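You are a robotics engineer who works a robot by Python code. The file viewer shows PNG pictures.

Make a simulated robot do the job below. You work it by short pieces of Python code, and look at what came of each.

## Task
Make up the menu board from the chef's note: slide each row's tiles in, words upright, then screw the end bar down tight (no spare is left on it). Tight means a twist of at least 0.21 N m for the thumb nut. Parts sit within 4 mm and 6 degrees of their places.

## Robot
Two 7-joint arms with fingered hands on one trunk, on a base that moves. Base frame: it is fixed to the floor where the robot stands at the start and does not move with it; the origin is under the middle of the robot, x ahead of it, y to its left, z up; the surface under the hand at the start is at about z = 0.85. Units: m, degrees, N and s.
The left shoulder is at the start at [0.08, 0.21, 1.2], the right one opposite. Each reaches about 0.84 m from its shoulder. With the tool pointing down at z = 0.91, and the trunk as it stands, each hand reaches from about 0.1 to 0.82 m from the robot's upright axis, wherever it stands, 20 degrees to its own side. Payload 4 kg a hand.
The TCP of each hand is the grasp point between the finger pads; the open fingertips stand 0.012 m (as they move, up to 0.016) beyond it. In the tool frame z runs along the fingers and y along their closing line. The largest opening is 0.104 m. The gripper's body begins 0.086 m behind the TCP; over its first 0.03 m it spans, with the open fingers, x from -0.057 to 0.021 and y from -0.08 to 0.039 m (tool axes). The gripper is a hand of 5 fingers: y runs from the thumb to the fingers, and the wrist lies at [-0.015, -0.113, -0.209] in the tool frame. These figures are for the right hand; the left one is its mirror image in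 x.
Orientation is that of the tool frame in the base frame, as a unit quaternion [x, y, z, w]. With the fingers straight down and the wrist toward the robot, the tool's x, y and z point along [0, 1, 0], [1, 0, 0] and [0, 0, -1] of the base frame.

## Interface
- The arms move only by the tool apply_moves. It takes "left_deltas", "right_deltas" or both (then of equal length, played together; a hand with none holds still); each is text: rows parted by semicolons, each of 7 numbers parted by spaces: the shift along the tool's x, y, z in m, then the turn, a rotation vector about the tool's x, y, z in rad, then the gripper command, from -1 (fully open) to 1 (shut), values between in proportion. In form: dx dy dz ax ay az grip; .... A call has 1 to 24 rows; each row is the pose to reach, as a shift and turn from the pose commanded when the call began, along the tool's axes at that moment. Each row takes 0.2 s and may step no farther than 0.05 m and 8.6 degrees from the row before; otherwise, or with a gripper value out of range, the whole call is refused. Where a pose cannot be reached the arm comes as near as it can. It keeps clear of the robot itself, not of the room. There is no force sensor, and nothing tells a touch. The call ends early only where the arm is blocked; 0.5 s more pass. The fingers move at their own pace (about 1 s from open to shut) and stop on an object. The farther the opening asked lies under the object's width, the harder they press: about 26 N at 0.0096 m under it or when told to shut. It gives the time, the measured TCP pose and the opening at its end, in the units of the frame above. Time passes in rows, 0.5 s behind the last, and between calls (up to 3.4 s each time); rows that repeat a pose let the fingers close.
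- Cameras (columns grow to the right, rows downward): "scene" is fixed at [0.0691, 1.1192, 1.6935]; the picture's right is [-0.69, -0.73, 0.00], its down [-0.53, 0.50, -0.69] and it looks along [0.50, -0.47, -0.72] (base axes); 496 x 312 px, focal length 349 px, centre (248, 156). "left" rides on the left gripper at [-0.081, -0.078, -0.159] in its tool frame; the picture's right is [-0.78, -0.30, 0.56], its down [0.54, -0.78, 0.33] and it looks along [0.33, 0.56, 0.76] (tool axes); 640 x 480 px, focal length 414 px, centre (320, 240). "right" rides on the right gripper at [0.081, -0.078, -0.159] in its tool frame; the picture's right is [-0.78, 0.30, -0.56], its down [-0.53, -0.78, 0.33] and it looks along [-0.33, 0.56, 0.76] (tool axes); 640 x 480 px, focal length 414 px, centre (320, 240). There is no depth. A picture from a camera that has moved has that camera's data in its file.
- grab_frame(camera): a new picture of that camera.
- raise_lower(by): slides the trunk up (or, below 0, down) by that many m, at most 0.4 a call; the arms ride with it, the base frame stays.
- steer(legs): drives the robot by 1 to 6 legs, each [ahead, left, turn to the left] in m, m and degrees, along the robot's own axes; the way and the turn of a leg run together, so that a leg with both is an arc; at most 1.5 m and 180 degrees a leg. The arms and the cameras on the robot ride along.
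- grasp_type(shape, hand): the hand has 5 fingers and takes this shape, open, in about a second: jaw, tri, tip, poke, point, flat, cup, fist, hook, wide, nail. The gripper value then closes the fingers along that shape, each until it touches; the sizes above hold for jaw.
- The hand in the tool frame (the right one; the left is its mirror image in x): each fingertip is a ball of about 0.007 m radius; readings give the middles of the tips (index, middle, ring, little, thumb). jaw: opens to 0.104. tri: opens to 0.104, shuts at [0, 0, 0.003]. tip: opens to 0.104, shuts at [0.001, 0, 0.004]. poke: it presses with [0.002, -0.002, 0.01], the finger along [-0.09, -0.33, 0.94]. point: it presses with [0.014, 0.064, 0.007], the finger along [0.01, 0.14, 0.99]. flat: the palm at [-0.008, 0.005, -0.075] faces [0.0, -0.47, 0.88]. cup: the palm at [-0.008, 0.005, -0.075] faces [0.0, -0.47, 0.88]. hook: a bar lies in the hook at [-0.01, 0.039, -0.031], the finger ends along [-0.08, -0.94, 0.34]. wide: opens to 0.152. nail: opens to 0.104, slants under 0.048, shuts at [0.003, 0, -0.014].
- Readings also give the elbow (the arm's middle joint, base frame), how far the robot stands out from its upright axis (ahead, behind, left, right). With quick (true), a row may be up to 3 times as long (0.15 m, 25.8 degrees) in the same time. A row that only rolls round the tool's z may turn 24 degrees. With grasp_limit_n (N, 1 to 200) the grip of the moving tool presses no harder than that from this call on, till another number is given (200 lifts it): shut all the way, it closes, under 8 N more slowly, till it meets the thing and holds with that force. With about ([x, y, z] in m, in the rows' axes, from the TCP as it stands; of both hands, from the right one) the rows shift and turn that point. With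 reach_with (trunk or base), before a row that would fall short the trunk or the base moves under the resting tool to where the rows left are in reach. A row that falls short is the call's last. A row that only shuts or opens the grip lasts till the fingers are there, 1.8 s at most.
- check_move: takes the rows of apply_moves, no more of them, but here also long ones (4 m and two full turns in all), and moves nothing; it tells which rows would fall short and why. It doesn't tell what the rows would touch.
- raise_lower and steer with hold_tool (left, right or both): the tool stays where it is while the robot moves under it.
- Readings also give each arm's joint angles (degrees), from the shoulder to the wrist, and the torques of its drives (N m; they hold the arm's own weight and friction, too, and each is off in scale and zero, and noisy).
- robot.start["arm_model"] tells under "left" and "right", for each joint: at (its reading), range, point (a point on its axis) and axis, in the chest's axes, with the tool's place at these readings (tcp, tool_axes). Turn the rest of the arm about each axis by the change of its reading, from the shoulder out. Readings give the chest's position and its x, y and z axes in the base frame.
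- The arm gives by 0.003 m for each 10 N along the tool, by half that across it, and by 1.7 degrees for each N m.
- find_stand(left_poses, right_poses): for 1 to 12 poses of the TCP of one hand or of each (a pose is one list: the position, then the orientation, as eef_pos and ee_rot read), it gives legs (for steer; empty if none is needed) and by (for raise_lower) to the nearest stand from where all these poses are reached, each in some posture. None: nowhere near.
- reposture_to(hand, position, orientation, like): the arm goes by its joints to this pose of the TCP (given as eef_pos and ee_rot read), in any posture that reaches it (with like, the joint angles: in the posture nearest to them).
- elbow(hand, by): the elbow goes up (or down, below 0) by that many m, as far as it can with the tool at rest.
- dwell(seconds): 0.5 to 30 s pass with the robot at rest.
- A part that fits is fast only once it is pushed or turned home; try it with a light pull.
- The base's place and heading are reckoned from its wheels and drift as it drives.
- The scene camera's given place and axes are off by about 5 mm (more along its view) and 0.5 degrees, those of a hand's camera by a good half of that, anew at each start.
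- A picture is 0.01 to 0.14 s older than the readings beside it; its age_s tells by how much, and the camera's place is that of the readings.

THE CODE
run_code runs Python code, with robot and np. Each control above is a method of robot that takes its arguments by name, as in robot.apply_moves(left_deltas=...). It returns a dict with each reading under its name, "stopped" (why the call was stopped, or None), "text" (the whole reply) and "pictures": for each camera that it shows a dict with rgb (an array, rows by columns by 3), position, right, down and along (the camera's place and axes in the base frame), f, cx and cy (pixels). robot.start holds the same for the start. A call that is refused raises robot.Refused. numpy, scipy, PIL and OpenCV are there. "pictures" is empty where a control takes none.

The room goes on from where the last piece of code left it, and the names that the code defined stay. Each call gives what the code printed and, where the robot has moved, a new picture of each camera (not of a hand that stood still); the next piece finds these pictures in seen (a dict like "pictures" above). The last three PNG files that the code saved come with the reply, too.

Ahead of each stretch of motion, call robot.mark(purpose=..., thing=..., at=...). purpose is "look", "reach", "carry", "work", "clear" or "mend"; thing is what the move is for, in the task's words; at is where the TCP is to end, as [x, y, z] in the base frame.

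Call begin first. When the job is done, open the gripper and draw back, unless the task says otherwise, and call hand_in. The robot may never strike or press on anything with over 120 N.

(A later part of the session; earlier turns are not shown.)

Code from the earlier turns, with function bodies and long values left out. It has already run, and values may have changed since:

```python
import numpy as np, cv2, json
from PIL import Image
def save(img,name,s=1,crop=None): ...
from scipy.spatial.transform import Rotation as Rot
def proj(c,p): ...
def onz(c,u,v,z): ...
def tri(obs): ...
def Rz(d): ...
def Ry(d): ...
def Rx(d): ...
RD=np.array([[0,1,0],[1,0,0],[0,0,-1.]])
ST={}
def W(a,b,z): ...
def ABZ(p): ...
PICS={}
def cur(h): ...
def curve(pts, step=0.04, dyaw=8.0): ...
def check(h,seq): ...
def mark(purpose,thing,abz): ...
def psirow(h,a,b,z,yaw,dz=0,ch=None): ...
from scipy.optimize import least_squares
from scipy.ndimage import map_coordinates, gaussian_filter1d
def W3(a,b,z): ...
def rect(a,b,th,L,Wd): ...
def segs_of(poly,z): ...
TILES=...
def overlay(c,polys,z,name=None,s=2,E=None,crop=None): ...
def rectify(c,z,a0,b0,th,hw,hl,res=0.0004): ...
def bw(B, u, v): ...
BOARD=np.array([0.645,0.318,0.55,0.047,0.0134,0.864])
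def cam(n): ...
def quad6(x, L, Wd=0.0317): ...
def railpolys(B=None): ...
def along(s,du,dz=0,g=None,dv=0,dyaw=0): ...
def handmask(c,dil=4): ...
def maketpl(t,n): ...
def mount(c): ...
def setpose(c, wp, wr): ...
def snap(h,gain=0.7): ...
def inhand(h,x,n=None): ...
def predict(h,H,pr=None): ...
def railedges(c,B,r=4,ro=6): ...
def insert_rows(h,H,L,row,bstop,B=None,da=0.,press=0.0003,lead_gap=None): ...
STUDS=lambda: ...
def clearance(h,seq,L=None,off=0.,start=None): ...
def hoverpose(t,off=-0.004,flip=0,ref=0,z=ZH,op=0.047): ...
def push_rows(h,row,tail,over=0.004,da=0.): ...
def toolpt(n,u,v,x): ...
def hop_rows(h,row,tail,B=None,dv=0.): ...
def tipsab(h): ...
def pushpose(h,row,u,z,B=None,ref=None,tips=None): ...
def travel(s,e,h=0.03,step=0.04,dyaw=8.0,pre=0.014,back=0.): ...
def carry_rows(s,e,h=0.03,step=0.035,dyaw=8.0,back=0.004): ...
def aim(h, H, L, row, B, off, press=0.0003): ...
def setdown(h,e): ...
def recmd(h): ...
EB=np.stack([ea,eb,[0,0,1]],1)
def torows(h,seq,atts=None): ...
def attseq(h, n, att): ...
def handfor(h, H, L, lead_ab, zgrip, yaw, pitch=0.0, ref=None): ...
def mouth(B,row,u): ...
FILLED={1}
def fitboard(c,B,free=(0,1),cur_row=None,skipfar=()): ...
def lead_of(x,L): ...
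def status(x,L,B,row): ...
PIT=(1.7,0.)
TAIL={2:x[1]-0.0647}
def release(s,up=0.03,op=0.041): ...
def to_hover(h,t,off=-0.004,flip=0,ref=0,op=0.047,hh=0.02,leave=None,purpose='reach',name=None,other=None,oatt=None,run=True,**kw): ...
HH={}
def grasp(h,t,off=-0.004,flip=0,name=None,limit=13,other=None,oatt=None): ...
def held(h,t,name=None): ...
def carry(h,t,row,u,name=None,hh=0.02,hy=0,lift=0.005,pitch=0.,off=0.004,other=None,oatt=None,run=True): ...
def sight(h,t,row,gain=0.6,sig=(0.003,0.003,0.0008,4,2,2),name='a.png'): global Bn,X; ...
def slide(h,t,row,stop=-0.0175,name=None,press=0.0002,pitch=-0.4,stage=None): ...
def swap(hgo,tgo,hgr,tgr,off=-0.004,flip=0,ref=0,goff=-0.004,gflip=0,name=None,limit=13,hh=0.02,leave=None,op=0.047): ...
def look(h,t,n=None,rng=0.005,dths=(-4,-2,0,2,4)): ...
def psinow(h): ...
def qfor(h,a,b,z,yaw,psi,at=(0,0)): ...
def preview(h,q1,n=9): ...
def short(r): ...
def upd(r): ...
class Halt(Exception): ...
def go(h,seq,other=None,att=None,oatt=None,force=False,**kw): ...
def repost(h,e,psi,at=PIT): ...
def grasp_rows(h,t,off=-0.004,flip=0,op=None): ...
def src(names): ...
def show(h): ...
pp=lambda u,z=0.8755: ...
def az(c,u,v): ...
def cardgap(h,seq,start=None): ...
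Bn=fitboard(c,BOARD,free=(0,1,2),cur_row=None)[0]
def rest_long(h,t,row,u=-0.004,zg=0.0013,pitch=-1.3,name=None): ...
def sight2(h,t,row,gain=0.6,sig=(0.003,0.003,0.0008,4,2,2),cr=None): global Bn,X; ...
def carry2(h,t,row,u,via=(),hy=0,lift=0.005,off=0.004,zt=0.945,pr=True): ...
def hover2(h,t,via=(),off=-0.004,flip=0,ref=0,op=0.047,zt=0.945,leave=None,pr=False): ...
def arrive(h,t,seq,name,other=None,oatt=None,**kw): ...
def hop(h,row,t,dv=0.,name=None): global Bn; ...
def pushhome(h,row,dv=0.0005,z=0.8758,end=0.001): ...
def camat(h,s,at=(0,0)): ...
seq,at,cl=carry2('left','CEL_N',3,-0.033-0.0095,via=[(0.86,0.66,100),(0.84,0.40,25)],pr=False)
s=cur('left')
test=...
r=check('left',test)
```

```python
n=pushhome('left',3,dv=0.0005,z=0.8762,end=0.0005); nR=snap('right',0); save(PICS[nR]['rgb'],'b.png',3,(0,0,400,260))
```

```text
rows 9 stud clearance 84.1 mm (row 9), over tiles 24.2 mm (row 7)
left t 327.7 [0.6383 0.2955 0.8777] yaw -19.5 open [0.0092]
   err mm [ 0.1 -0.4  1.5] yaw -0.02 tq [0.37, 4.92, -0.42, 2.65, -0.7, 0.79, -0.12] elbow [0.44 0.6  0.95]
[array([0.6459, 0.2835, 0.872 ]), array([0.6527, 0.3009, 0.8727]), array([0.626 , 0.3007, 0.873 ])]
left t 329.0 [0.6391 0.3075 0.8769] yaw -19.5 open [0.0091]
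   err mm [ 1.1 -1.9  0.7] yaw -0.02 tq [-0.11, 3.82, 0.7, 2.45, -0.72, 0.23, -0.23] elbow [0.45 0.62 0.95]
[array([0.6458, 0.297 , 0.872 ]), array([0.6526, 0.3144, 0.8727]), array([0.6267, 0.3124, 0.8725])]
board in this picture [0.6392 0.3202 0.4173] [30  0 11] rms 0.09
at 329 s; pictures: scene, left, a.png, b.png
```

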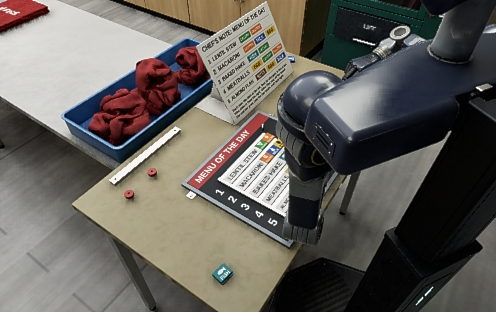

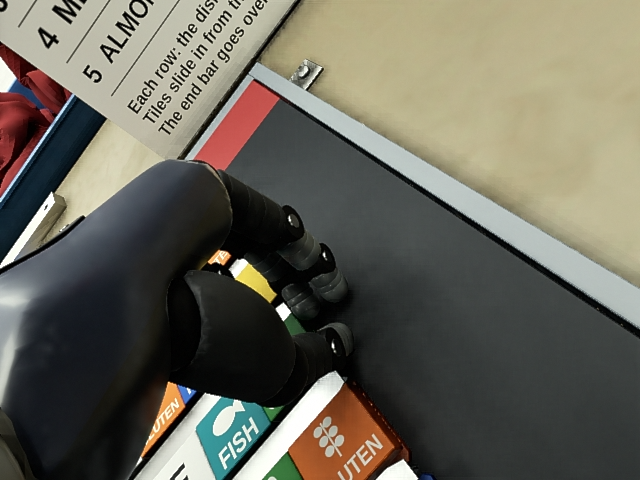

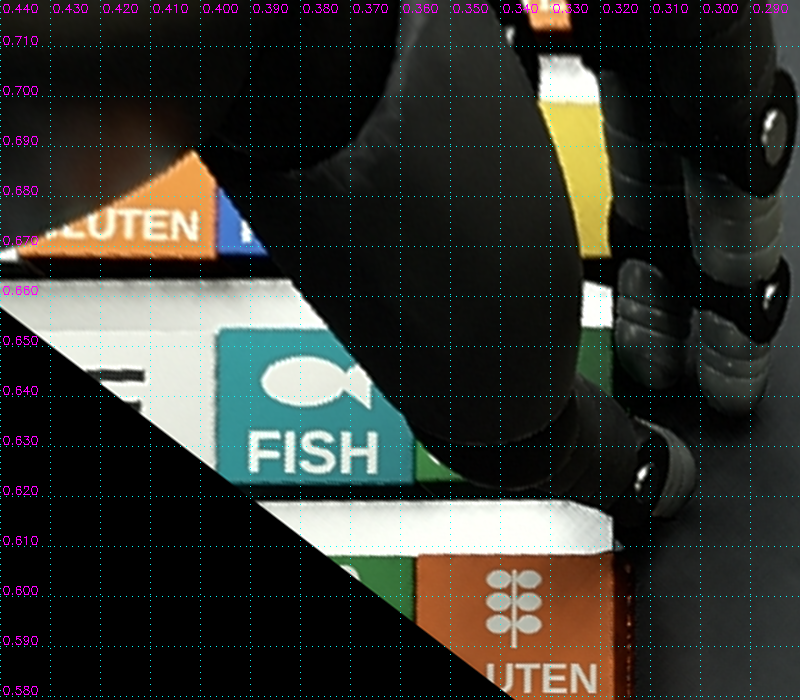

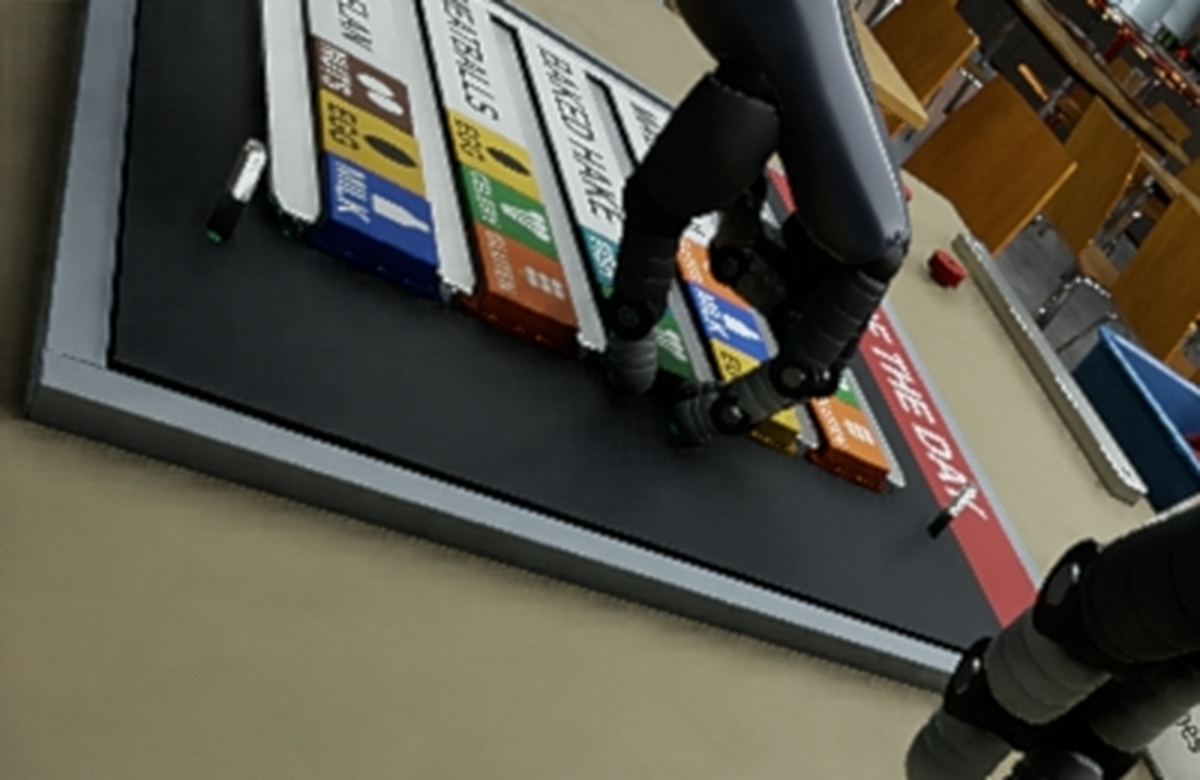

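```python
FILLED.add(3)
def barsegs(x): 
    q=rect(x[0],x[1],x[3],x[4],x[5]); return segs_of(q,x[2])
xb=np.array([1.0255,0.617,0.860,0.3,0.295,0.024])
views=['L104','L105','L91','L92','L77','L81','L70','L71']
ims=[overlay(cam(n),[rect(xb[0],xb[1],xb[3],xb[4],xb[5])],xb[2],None,1) for n in views]
Image.fromarray(np.vstack([np.hstack(ims[:2]),np.hstack(ims[2:4])])).save('a.png'); Image.fromarray(np.vstack([np.hstack(ims[4:6]),np.hstack(ims[6:8])])).save('b.png')
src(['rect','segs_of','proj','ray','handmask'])
```

```text
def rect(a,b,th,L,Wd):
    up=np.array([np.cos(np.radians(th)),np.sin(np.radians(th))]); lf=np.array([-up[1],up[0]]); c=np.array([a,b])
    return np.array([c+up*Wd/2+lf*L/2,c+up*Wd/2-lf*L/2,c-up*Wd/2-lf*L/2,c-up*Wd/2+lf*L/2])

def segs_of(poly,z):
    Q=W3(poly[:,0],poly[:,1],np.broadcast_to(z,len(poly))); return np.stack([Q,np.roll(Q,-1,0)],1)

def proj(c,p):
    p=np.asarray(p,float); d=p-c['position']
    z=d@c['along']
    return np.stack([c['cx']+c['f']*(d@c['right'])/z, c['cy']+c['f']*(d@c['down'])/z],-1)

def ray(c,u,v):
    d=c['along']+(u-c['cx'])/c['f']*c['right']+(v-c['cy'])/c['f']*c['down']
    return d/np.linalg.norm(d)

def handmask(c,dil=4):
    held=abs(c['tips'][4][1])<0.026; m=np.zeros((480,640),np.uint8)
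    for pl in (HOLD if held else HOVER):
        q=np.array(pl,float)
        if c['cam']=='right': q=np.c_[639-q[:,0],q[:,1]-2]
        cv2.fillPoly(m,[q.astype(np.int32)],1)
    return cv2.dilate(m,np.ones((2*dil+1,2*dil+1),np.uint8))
at 329 s; pictures: a.png, b.png
```

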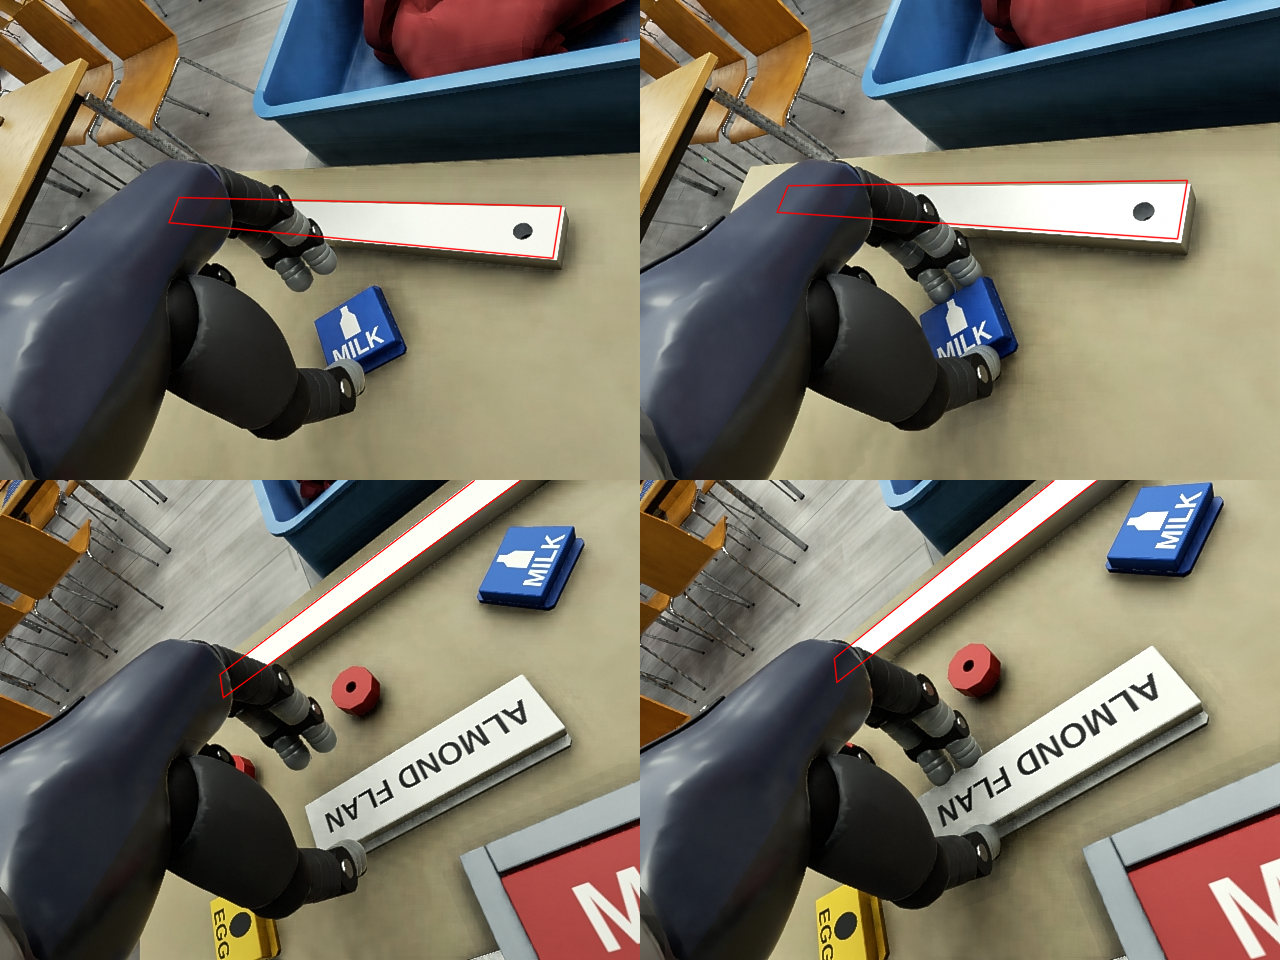

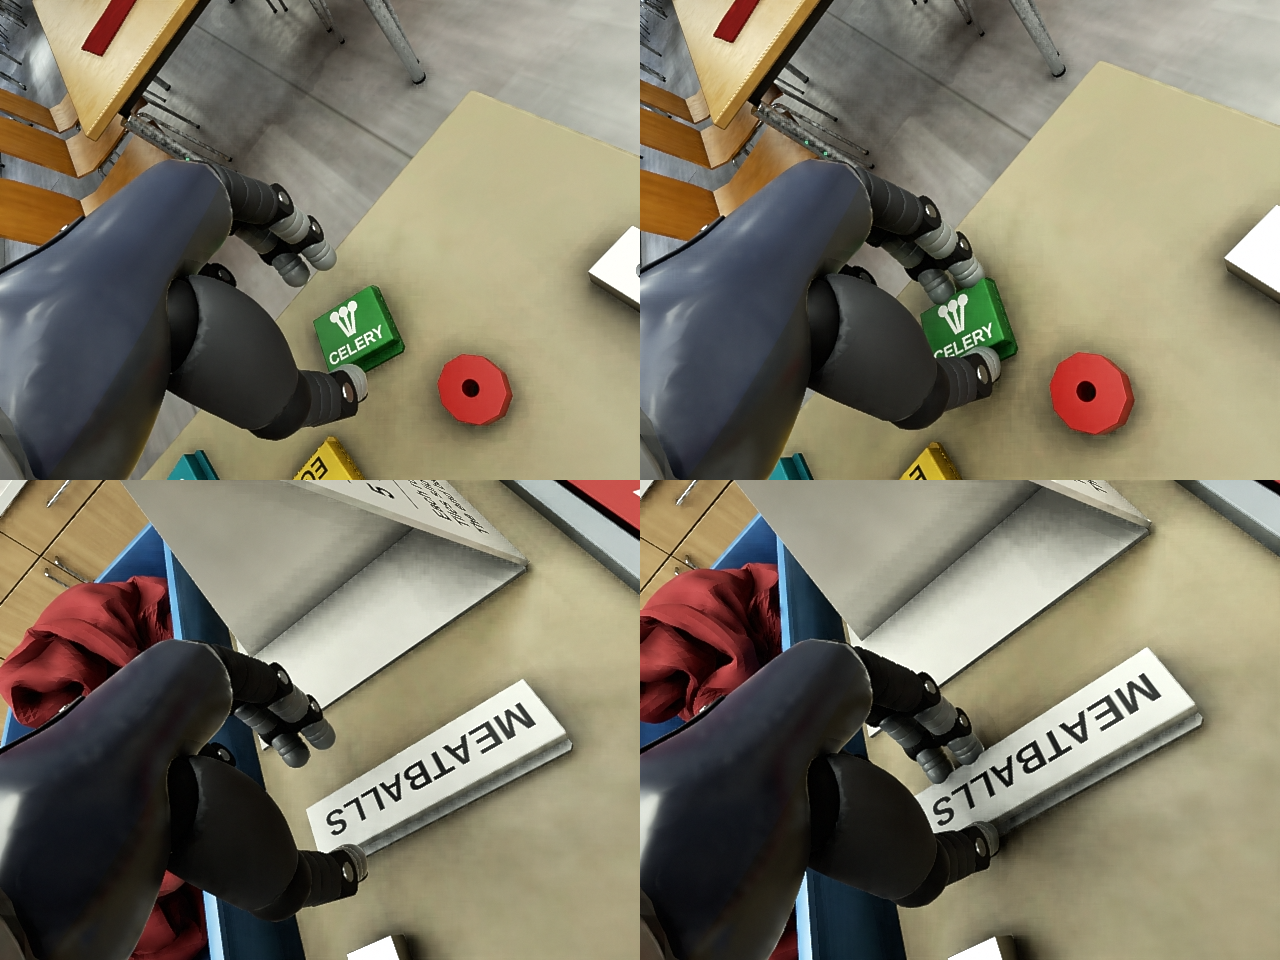

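```python
def whiteedges(c,segs,cen,r=5,step=0.002,thr=25,ch=2):
    g=gaussian_filter1d(gaussian_filter1d(c['rgb'][...,ch].astype(float),0.6,axis=0),0.6,axis=1); hm=handmask(c,8) if c.get('tips') is not None else np.zeros((480,640)); out=[]; s=np.arange(-r,r+.01,0.2)
    for i,(p,q) in enumerate(segs):
        Lg=np.linalg.norm(q-p); d3=(q-p)/Lg; n3=np.cross(d3,[0,0,1.]); n3*=np.sign(n3@(p-cen))
        for t in np.arange(0.002,Lg-0.0019,step):
            P=p+d3*t
            if (P-c['position'])@c['along']<0.03: continue
            u=proj(c,P)
            if not(r+2<u[0]<638-r and r+2<u[1]<478-r) or hm[int(u[1]),int(u[0])]: continue
            d=proj(c,P+d3*1e-3)-u; d/=np.linalg.norm(d); nr=np.array([-d[1],d[0]]); nr*=np.sign(nr@(proj(c,P+n3*1e-3)-u))
            pr=np.mean([map_coordinates(g,(u+k*d+s[:,None]*nr-0.5)[:,::-1].T,order=1) for k in(-1,0,1)],0); gr=-np.gradient(pr,0.2); k=np.argmax(gr)
            if gr[k]<thr*0.4 or k<3 or k>len(s)-4: continue
            w=slice(max(k-6,0),k+7); ww=np.clip(gr[w]-0.5*gr[k],0,None); out.append((i,*(u+nr*(s[w]@ww/ww.sum()))))
    return np.array(out).reshape(-1,3)
def segres3(c,segs,E):
    # distance to the projected line, good also for ends behind the camera
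    i=E[:,0].astype(int); n=np.cross(segs[i,0]-c['position'],segs[i,1]-c['position']); nc=np.stack([n@c['right'],n@c['down'],n@c['along']],1)
    return (nc[:,0]*(E[:,1]-c['cx'])+nc[:,1]*(E[:,2]-c['cy'])+nc[:,2]*c['f'])/np.hypot(nc[:,0],nc[:,1])
cs=[cam(n) for n in views]; xb=np.array([1.0245,0.6165,0.860,0.3,0.295,0.024])
for r in (9,6,4):
    EE=[whiteedges(c,barsegs(xb),W(*xb[:3]),r) for c in cs]
    f=lambda x:np.concatenate([segres3(c,barsegs(x),E)/np.sqrt(np.maximum(np.bincount(E[:,0].astype(int))[E[:,0].astype(int)]/6,1)) for c,E in zip(cs,EE) if len(E)])
    xb=least_squares(f,xb,loss='soft_l1',x_scale=[1e-3,1e-3,1e-3,1,1e-3,1e-3]).x
print(xb)
for n,c,E in zip(views,cs,EE): print(n,[(int(i),int((E[:,0]==i).sum()),round(segres3(c,barsegs(xb),E[E[:,0]==i]).mean(),1)) for i in np.unique(E[:,0])])
def holefit(c,z,ab,rad=0.0038,dark=True):
    res=0.0001; im,ok=rectify(c,z,ab[0],ab[1],0,0.0085,0.0085,res); g=im[...,0].astype(float); m=(g<0.5*(np.percentile(g,75)+np.percentile(g,5))).astype(np.uint8)
    cn=max(cv2.findContours(m,cv2.RETR_EXTERNAL,cv2.CHAIN_APPROX_NONE)[0],key=cv2.contourArea); hull=cv2.convexHull(cn); M=cv2.moments(hull)
    return ab[0]+((g.shape[0]-1)/2-M['m01']/M['m00'])*res,ab[1]+((g.shape[1]-1)/2-M['m10']/M['m00'])*res,2*np.sqrt(M['m00']/np.pi)*res
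for n in ('L104','L105'):
    hh=holefit(cam(n),xb[2],(1.0255,0.483)); x1=xb.copy(); E=whiteedges(cam(n),barsegs(xb),W(*xb[:3]),4)
    d=least_squares(lambda d:segres3(cam(n),barsegs(xb+np.r_[d[0],d[1],0,d[2],0,d[3]]),E),[0,0,0,0],x_scale=[1e-3,1e-3,1,1e-3]).x; x1+=np.r_[d[0],d[1],0,d[2],0,d[3]]
    t=np.radians(x1[3]); v=np.array(hh[:2])-x1[:2]; print(n,np.round(hh,4),x1.round(4),'across %.4f from end %.4f'%(v@[np.cos(t),np.sin(t)],v@[-np.sin(t),np.cos(t)]+x1[4]/2))
```

```text
[1.0235 0.616  0.8616 0.4466 0.2955 0.0242]
L104 [(0, 67, np.float64(-0.5)), (1, 11, np.float64(-1.5)), (2, 54, np.float64(1.0))]
L105 [(0, 64, np.float64(1.2)), (1, 11, np.float64(-1.3)), (2, 46, np.float64(-0.7))]
L91 [(0, 84, np.float64(-1.0)), (2, 84, np.float64(1.0))]
L92 [(0, 74, np.float64(-0.4)), (2, 72, np.float64(0.1))]
L77 [(2, 7, np.float64(-0.4)), (3, 11, np.float64(-1.2))]
L81 [(2, 7, np.float64(-0.1)), (3, 11, np.float64(1.0))]
L70 [(1, 11, np.float64(1.4)), (2, 3, np.float64(-1.8))]
L71 [(1, 10, np.float64(2.3)), (2, 3, np.float64(0.6))]
L104 [1.0249 0.4826 0.0079] [1.0237 0.6154 0.8616 0.5391 0.2955 0.024 ] across -0.0000 from end 0.0150
L105 [1.024  0.4827 0.0079] [1.0231 0.6155 0.8616 0.4245 0.2955 0.0239] across -0.0000 from end 0.0149
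at 329 s; pictures: none, as the robot has not moved
```

```python
def circ(ab,z,r,n=24):
    t=np.linspace(0,2*np.pi,n,endpoint=False); return W3(ab[0]+r*np.cos(t),ab[1]+r*np.sin(t),np.full(n,z))
def crop(c,P,half=30,s=6,polys=(),gam=0.7):
    u=proj(c,P); x0,y0=int(round(u[0]))-half,int(round(u[1]))-half
    M=np.array([[s,0,-x0*s+(s-1)/2],[0,s,-y0*s+(s-1)/2]],float); im=cv2.warpAffine(c['rgb'],M,(2*half*s,2*half*s),flags=cv2.INTER_CUBIC); im=(255*(im/255.)**gam).astype(np.uint8)
    for Q in polys: cv2.polylines(im,[np.round(((proj(c,Q)-[x0,y0])*s-0.5)*16).astype(np.int32)],True,(255,0,0),1,cv2.LINE_AA,4)
    return im
import io,contextlib
def quiet(f,*a,**k):
    with contextlib.redirect_stdout(io.StringIO()): return f(*a,**k)
out=[]
for n,sgn in (('L93',-1),('L95',-1),('L72',-1),('R98',-1),('L109',-1),('L68',1),('R79',1),('L121',1)):
    if n not in PICS: print('no',n); continue
    c=cam(n); B_=quiet(fitboard,c,BOARD)[0]; st=bw(B_,np.array(-0.0155),np.array(sgn*0.1322)); print(n,B_[:2],st)
    out.append(crop(c,W(*st,0.879),30,6,[circ(st,z,0.003) for z in (0.8635,0.8755,0.893)]))
while len(out)<8: out.append(out[0]*0)
Image.fromarray(np.vstack([np.hstack(out[:4]),np.hstack(out[4:])])).save('a.png'); print([k for k in PICS][-45:])
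```

```text
L93 [0.6408 0.3212] [0.5088 0.3047]
L95 [0.6388 0.3218] [0.5067 0.3054]
L72 [0.6391 0.3212] [0.507  0.3048]
R98 [0.6389 0.3204] [0.5068 0.304 ]
L109 [0.6369 0.3209] [0.5048 0.3044]
L68 [0.6384 0.322 ] [0.7707 0.3075]
R79 [0.6381 0.3208] [0.7704 0.3062]
L121 [0.6386 0.3206] [0.7709 0.3061]
['L86', 'L87', 'L88', 'L89', 'L90', 'L91', 'L92', 'L93', 'L94', 'L95', 'L96', 'L97', 'R98', 'R99', 'R100', 'L101', 'L102', 'L103', 'L104', 'L105', 'L106', 'L107', 'L108', 'L109', 'L110', 'R111', 'R112', 'R113', 'R114', 'R115', 'R116', 'R117', 'R118', 'L119', 'R120', 'L121', 'R122', 'L123', 'L124', 'L125', 'L126', 'L127', 'L128', 'L129', 'R130']
at 329 s; pictures: a.png
```

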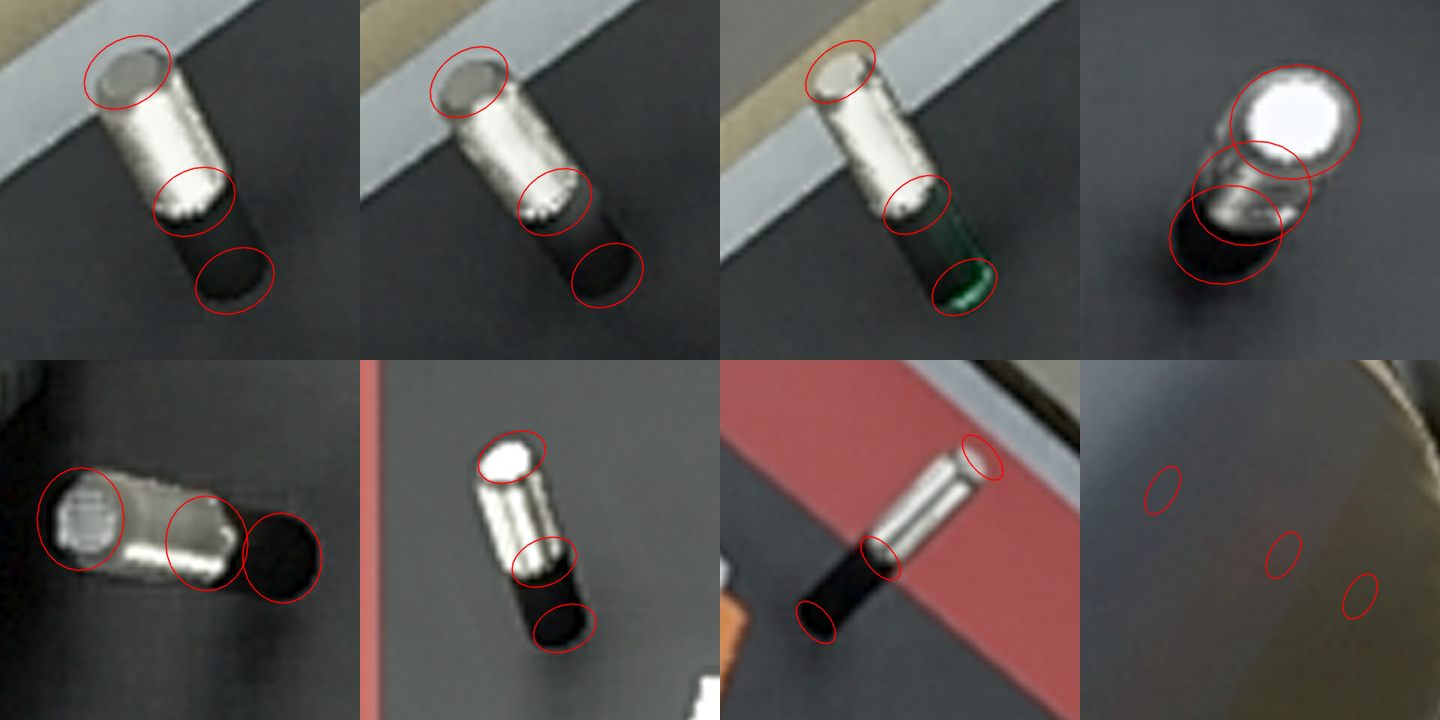

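```python
p,e_=tri([(cam('L91'),277,52),(cam('L104'),261,114)]); print('bin corner',ABZ(p),e_)
TILES['BAR']=[1.0235,0.616,0.45,0.2955,'white']
s=cur('left'); lv=[along(s,-0.004,0),along(s,-0.006,0.010),along(s,-0.006,0.026)]
seq,cl=hover2('left','BAR',via=[(0.80,0.38,-12)],off=0,ref=0,op=0.040,leave=lv,pr=True); assert cl>0.002 and ABZ(p)[0]>1.09
mark('reach','end bar',seq[-1]); go('left',seq,att=(PIT,3,len(seq)-3)); n=snap('left'); nBAR=n; c=cam(n)
def fitbar(c,x,free=(0,1,3),rs=(8,5,4),pr=True):
    x=np.array(x,float); free=list(free)
    for r in rs:
        E=whiteedges(c,barsegs(x),W(*x[:3]),r)
        def f(d):
            y=x.copy(); y[free]+=d; return segres3(c,barsegs(y),E)
        x[free]+=least_squares(f,np.zeros(len(free)),loss='cauchy',f_scale=0.7,x_scale=np.array([1e-3,1e-3,1e-3,1,1e-3,1e-3])[free]).x
    if pr: print('bar',x.round(4),np.bincount(E[:,0].astype(int),minlength=4),'rms %.2f'%np.sqrt(np.median(segres3(c,barsegs(x),E)**2)))
    return x,E
xb1,E=fitbar(c,xb); overlay(c,[rect(xb1[0],xb1[1],xb1[3],xb1[4],xb1[5])],xb1[2],'a.png',2,E); print(ST['left_joint angles'])
```

```text
bin corner [1.0975 0.6683 0.882 ] [array([3.1, 1.9]), array([-2.5, -2.8])]
[  0.638   0.305   0.876 -19.511   0.808] ........06|8766555445|556678987653
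[  0.648   0.309   0.917 -19.04    0.603] .....01366|5543332233|344567899765
[  0.745   0.373   0.937 -14.233   0.324] 7777789887|6655544555|667899999876
[ 0.839  0.446  0.938 -9.424  0.258] 9999999998|8777778889|999999999876
[ 0.929  0.524  0.933 -4.698  0.236] 9999999999|9999999999|999999999986
[ 1.013  0.606  0.915 -0.112  0.231] 9999999999|9999999999|999999999976
[1.024 0.616 0.893 0.45  0.231] 9999999999|9999999999|999999999875
   rows 19 stud clearance 49.3 mm (row 7), over tiles 24.2 mm (row 1)
   card gap 88 mm (row 9)
left t 334.0 [1.0235 0.6138 0.8916] yaw 0.4 open [0.0396]
   err mm [-0.  -2.2 -1.4] yaw -0.10 tq [0.05, 11.93, -3.62, 2.47, 0.38, 1.12, -0.07] elbow [0.64 0.51 1.03]
   fused-cmd [ 0.6 -2.3 -1.3] rot [-0.14 -0.17 -0.12]
bar [1.0233 0.6185 0.8616 0.4829 0.2955 0.0242] [95  0 92  9] rms 0.31
[-0.6, 44.3, 56.5, 74.8, -20.6, -64.8, -24.6]
at 334 s; pictures: scene, left, a.png
```

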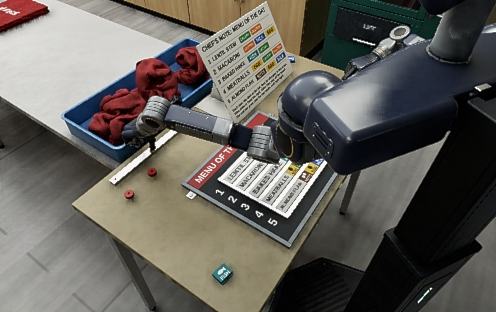

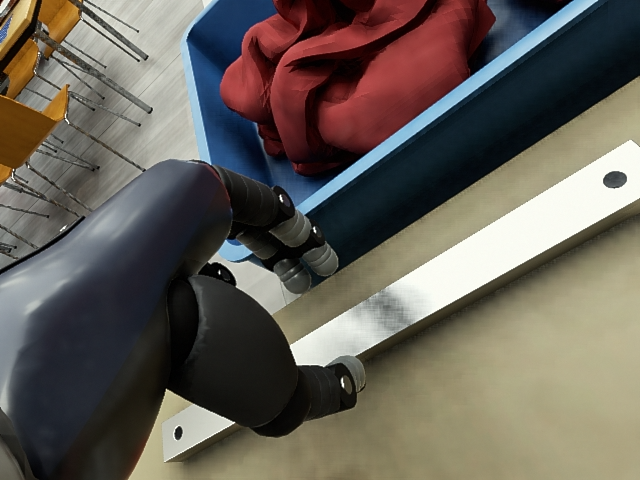

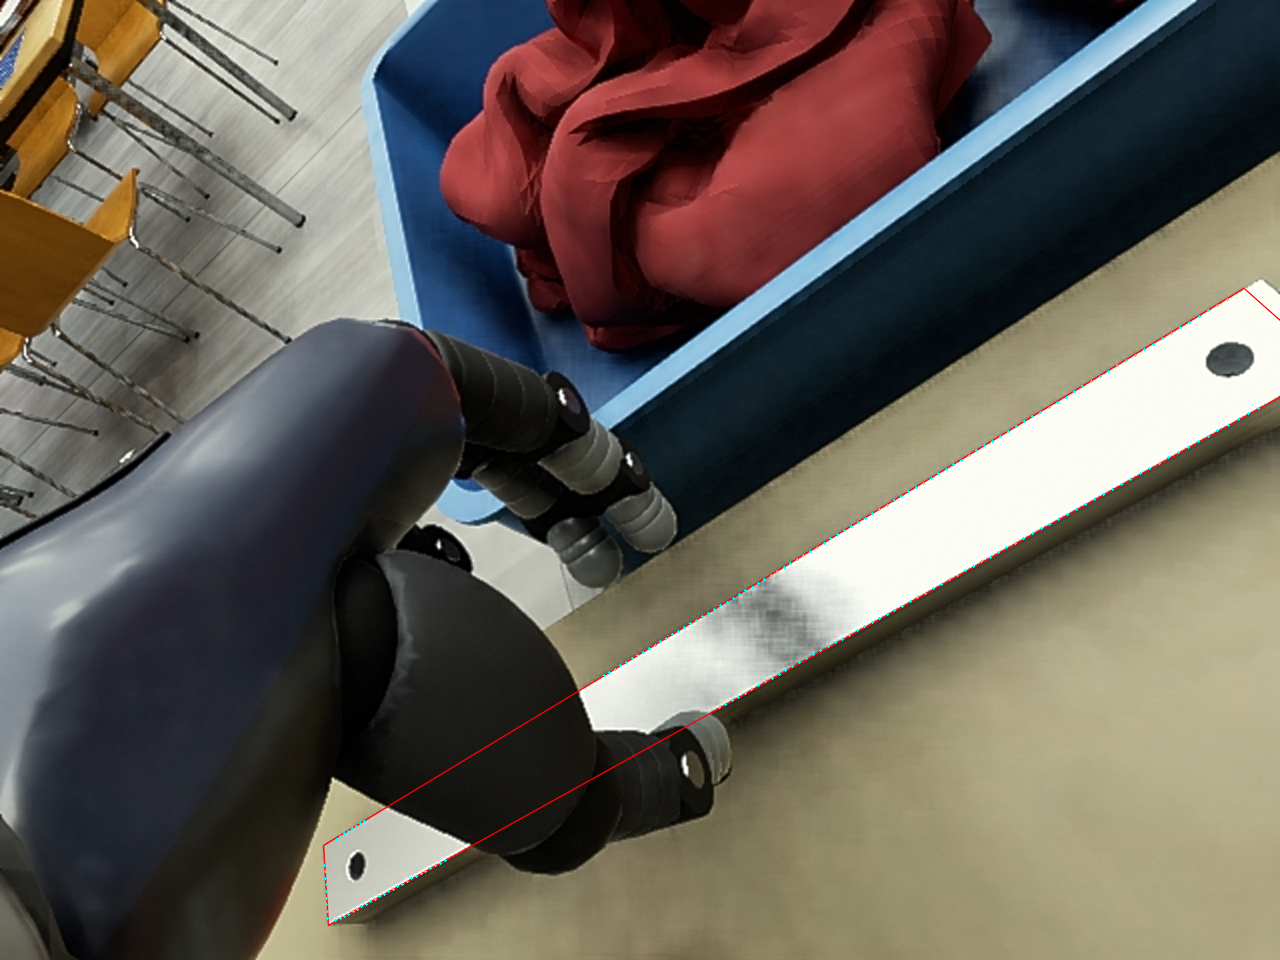

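```python
h1=holefit(c,0.8616,ABZ(onz(c,614.5,179.5,0.8616))[:2]); h2=holefit(c,0.8616,ABZ(onz(c,178,433,0.8616))[:2]); print(h1,h2,np.hypot(h1[0]-h2[0],h1[1]-h2[1]),-np.degrees(np.arctan2(h2[0]-h1[0],h2[1]-h1[1])))
for ps in [(1.0235,0.616,0.865,0),(0.95,0.56,0.95,-20),(0.85,0.48,0.95,-45),(0.74,0.40,0.95,-70),(0.64,0.306,0.94,-90),(0.64,0.306,0.885,-90)]: print(ps,psirow('left',*ps))
print(psinow('left'))
for st in STUDS():
    for yw in range(60,-241,-20): print(st.round(3),yw,psirow('left',*st,0.89,yw))
```

```text
(np.float64(1.0244259400127511), np.float64(0.4820745244572979), np.float64(0.007932433315245187)) (np.float64(1.0222311551210914), np.float64(0.7513270961705413), np.float64(0.007379461723481119)) 0.26926151684731314 0.4670303623644335
(1.0235, 0.616, 0.865, 0) 9999999999|9999999999|999999999865
(0.95, 0.56, 0.95, -20) 9999999899|9999999999|999999999876
(0.85, 0.48, 0.95, -45) 6655555556|6778999999|999999999875
(0.74, 0.4, 0.95, -70) 4332223334|4567899999|999999999865
(0.64, 0.306, 0.94, -90) 5444444445|6678999999|999999999876
(0.64, 0.306, 0.885, -90) 7776677889|9999999999|999999987654
-38.0
[0.772 0.307] 60 765432100.|..........|...012345555
[0.772 0.307] 40 9998765432|100.......|.01223457875
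[0.772 0.307] 20 9999998765|4332211112|223456789865
[0.772 0.307] 0 9999999998|7766555555|566789999865
[0.772 0.307] -20 9999999999|9999999999|999999999764
[0.772 0.307] -40 9999999999|9999999999|999999998764
[0.772 0.307] -60 9999999999|9999999999|999999999764
[0.772 0.307] -80 8887778889|9999999999|999999999865
[0.772 0.307] -100 5444444556|7789999999|999999999875
[0.772 0.307] -120 2211112223|4456789999|999999999852
[0.772 0.307] -140 00.....000|1223456788|888888888642
[0.772 0.307] -160 ..........|..01123455|666666666653
[0.772 0.307] -180 ..........|.....00122|344444444444
[0.772 0.307] -200 ..........|.........0|012233333333
[0.772 0.307] -220 ..........|..........|..0011223333
[0.772 0.307] -240 ..........|..........|.....0......
[0.508 0.305] 60 00........|..........|....01222211
[0.508 0.305] 40 ..........|..........|............
[0.508 0.305] 20 ..........|..........|....00......
[0.508 0.305] 0 ........00|..........|....02332211
[0.508 0.305] -20 ..........|2100......|.00123566544
[0.508 0.305] -40 ..........|.654433333|344556776543
[0.508 0.305] -60 ..........|.388888888|888888766542
[0.508 0.305] -80 ..........|.068888888|888888765432
[0.508 0.305] -100 ..........|.699999999|999998876543
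[0.508 0.305] -120 00.......2|7899999999|999999987653
[0.508 0.305] -140 1000001123|4567899999|999999998754
[0.508 0.305] -160 ..........|0124568999|999999999764
[0.508 0.305] -180 ..........|...0234678|999999999864
[0.508 0.305] -200 ..........|.....01245|689999999875
[0.508 0.305] -220 ..........|........02|345789999875
[0.508 0.305] -240 ..........|..........|012456789875
at 334 s; pictures: none, as the robot has not moved
```

```python
h='left'; TILES['BAR'][:3]=[1.0234,0.616,0.47]; s=cur(h); e=hoverpose('BAR',0,0,0,0.8632,0.040)
seq=[np.r_[e[:2],e[2]+dz,e[3:]] for dz in (0.017,0.007,0.002,0)]+[np.r_[e[:4],1.]]
mark('reach','end bar',e); go(h,seq,grasp_limit_n=200); n=snap(h,0.5); c=cam(n); nB0=n
xb2,E=fitbar(c,xb1,free=(0,3)); h1=holefit(c,0.8616,(1.0244,0.482)); print(h1, ST['left_fingertips'])
overlay(c,[rect(xb2[0],xb2[1],xb2[3],xb2[4],xb2[5])],xb2[2],'a.png',2,E);
```

```text
left t 336.8 [1.0232 0.6168 0.8636] yaw 0.4 open [0.0154]
   err mm [-0.2  0.8  0.4] yaw -0.11 tq [-0.18, 12.77, -3.85, 2.63, 0.39, 1.08, -0.05] elbow [0.63 0.51 1.02]
   fused-cmd [0.  0.3 0.3] rot [-0.2  -0.12 -0.05]
bar [1.0225 0.6185 0.8616 0.4941 0.2955 0.0242] [63  0 79  0] rms 0.33
(1.0236309622277364, 0.48189493382961124, np.float64(0.007846901578546304)) [[-0.0101, 0.0142, 0.0045], [0.0092, 0.0137, 0.0042], [0.0254, -0.0076, -0.0607], [0.036, -0.0081, -0.0675], [-0.0008, -0.0182, 0.0031]]
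at 337 s; pictures: scene, left, a.png
```

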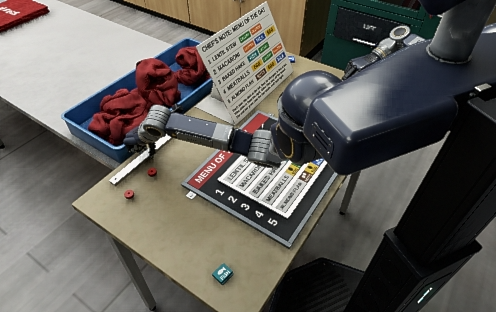

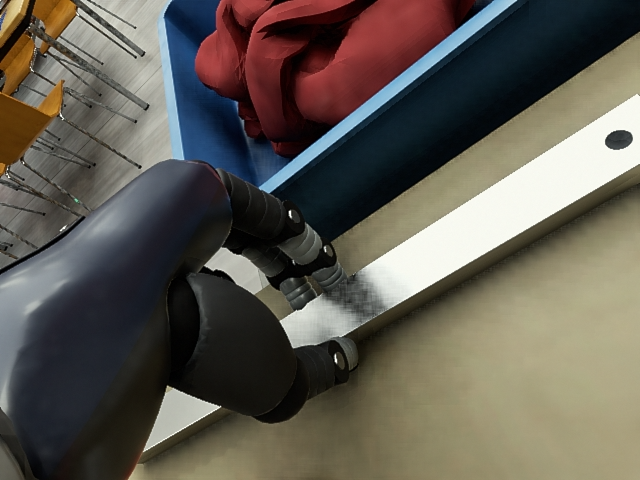

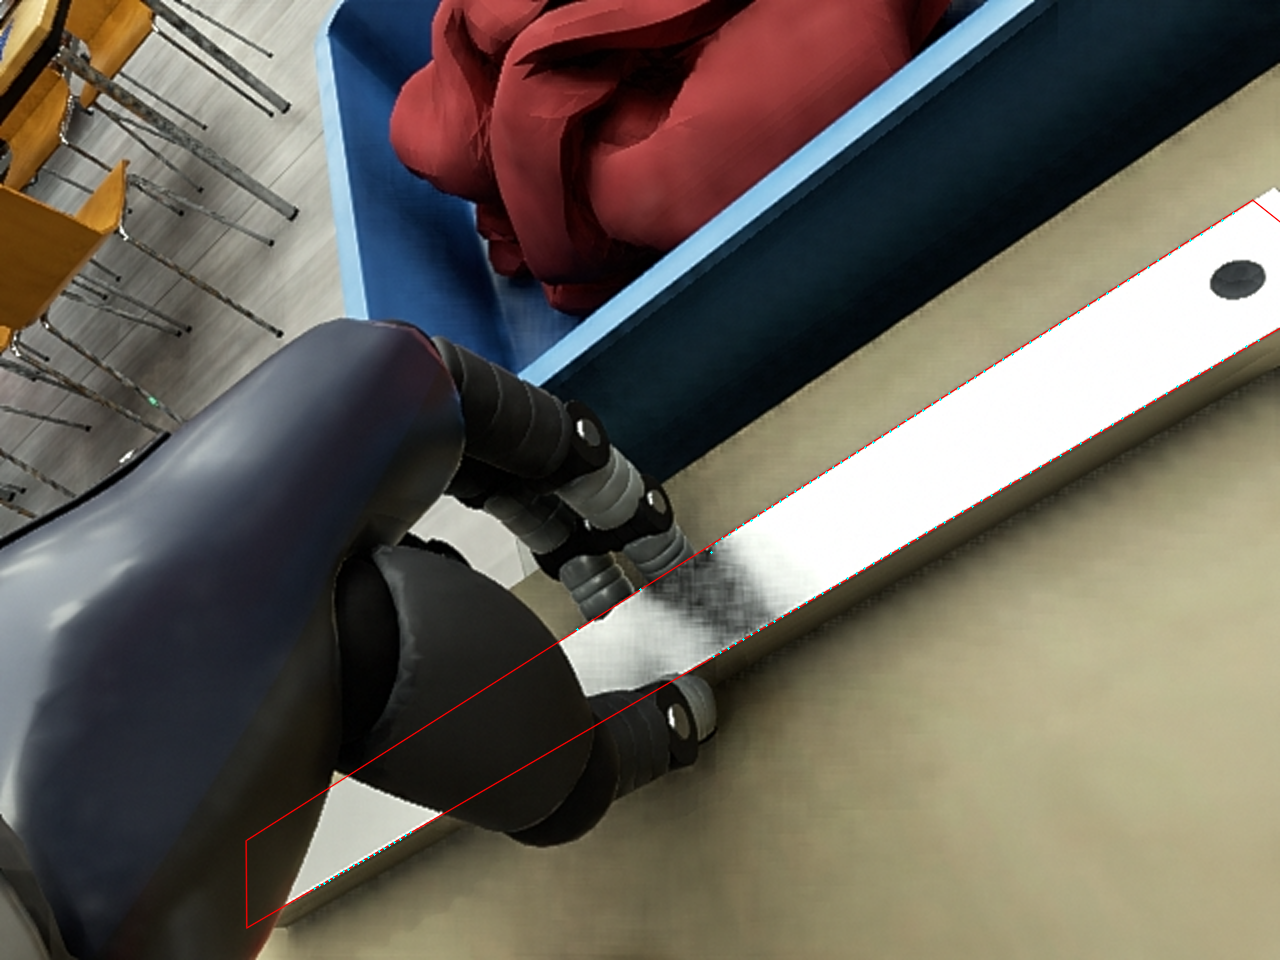

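```python
LB,WB,DH=0.295,0.0242,0.1325
def barpt(x,u,dz=0.): # point on the bar's centre line, u toward its left end
    return W(*(np.array([0,u,dz])@(Rz(x[3])@Rx(x[4])@Ry(-x[5])).T+x[:3]))
def holepix(c,x):
    u=proj(c,barpt(x,-DH)); x0,y0=int(u[0])-22,int(u[1])-20; g=cv2.resize(c['rgb'][y0:y0+40,x0:min(x0+44,640),0],None,fx=8,fy=8,interpolation=cv2.INTER_CUBIC).astype(float)
    m=(g<0.5*(np.percentile(g,75)+np.percentile(g,8))).astype(np.uint8); cns=[cv2.convexHull(k) for k in cv2.findContours(m,cv2.RETR_EXTERNAL,cv2.CHAIN_APPROX_NONE)[0] if cv2.contourArea(k)>6000]
    if not cns: return None
    P=[np.array([cv2.moments(k)['m10'],cv2.moments(k)['m01']])/cv2.moments(k)['m00'] for k in cns]; P=[(p+0.5)/8+[x0,y0] for p in P]; return min(P,key=lambda p:np.linalg.norm(p-u))
def fitheld(c,x,sig=(0.002,0.002,0.0004,2,2,0.8),rs=(8,5,3),usehole=True):
    x=np.array(x,float); x0=x.copy(); sg=lambda x:(lambda Q:np.stack([Q,np.roll(Q,-1,0)],1))(quad6(x,LB,WB))
    for r in rs:
        E=whiteedges(c,sg(x),W(*x[:3]),r); E=E[np.isin(E[:,0],(0,2))]; hp=holepix(c,x) if usehole else None
        def f(y):
            e=segres3(c,sg(y),E); e=np.sign(e)*0.5*np.sqrt(np.log1p((e/0.5)**2))
            return np.r_[e,(y-x0)/sig*0.7,(proj(c,barpt(y,-DH))-hp)*3 if hp is not None else []]
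        x=least_squares(f,x,x_scale=[1e-3]*3+[1]*3).x
    print('bar',x.round(4),np.bincount(E[:,0].astype(int),minlength=4),'med %.2f'%np.median(np.abs(segres3(c,sg(x),E))),hp); return x,E
xg,E=fitheld(c,np.array([1.0225,0.6144,0.8616,0.494,0,0])); HH[h]=inhand(h,xg,nB0); print(HH[h][0])
def handbar(H,hole_ab,ztop,yaw,pitch=0.,roll=0.):
    # hand pose that puts the near hole over hole_ab and the bar's top there at ztop
    Rt=EB@Rz(yaw)@Rx(pitch)@Ry(-roll); R=Rt@H[1].T; e=Rot.from_matrix(EB.T@R@RD.T).as_euler('ZYX',degrees=True)
    hole=ABZ(R@H[0]-Rt[:,1]*DH); return np.array([hole_ab[0]-hole[0],hole_ab[1]-hole[1],ztop-hole[2],e[0],1.]),np.array([-e[1],e[2]])
BOARD[:2]=[0.6392,0.321]
e,at=handbar(HH[h],STUDS()[1],0.9165,BOARD[2]-90); print(e,at)
s0=cur(h); path=[along(s0,0,0.004),along(s0,0,0.012),along(s0,0,0.026)]
path+=curve([path[-1],np.r_[s0[0]-0.01,s0[1],0.95,s0[3]-2,1],np.r_[0.82,0.47,0.955,-55,1],np.r_[e[0]+0.01,e[1]+0.01,0.95,e[3],1],along(e,0,0.010)],0.03,6.0)+[along(e,0,0.003),e]
for q in path[::2]: print(q.round(3))
assert clearance(h,path,LB,0)>0.002
mark('carry','end bar',e); go(h,path,att=(at,3,len(path)-3)); n=snap(h,0.6); c=cam(n)
X,E=fitheld(c,predict(h,HH[h],c['tool'])); HH[h]=inhand(h,X,n); print(HH[h][0])
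overlay(c,[quad6(X,LB,WB)]+railpolys()+[circ(st,z,0.003) for st in STUDS() for z in (0.8635,0.8925)],0,'a.png',2,E)
nR=snap('right',0); save(PICS[nR]['rgb'],'b.png',3,(0,0,400,260))
```

```text
bar [ 1.0226  0.6138  0.8615  0.8504  0.6975 -0.4045] [64  0 80  0] med 0.04 [618.9104 139.9017]
[-0.0024 -0.0009  0.0018]
[  0.6421   0.3046   0.9183 -89.964    1.    ] [ 2.1448 -0.8076]
[1.023 0.616 0.867 0.448 1.   ]
[1.023 0.616 0.889 0.448 1.   ]
[ 0.998  0.6    0.917 -6.036  1.   ]
[  0.955   0.568   0.932 -17.388   1.   ]
[  0.91    0.533   0.94  -28.71    1.   ]
[  0.866   0.498   0.945 -39.758   1.   ]
[  0.822   0.462   0.947 -50.479   1.   ]
[  0.779   0.425   0.947 -60.843   1.   ]
[  0.736   0.388   0.946 -70.796   1.   ]
[  0.693   0.351   0.943 -80.223   1.   ]
[  0.651   0.313   0.935 -88.642   1.   ]
[  0.642   0.305   0.921 -89.964   1.   ]
   rows 24 stud clearance 4.0 mm (row 24), over tiles 20.8 mm (row 24)
left t 341.9 [0.6429 0.3028 0.9194] yaw -90.2 open [0.0146]
   err mm [ 0.9 -1.8  1.1] yaw -0.24 tq [-0.18, 6.67, -0.47, 3.28, 0.97, 1.26, -0.05] elbow [0.47 0.58 0.96]
   fused-cmd [ 0.9 -1.7  0.7] rot [ 0.06  0.42 -0.24]
bar [  0.6411   0.2998   0.917  -93.9552   3.693   -0.1645] [11  0 18  0] med 1.55 [624.5459 164.0743]
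[-0.0015  0.0038  0.0019]
at 342 s; pictures: scene, left, a.png, b.png
```

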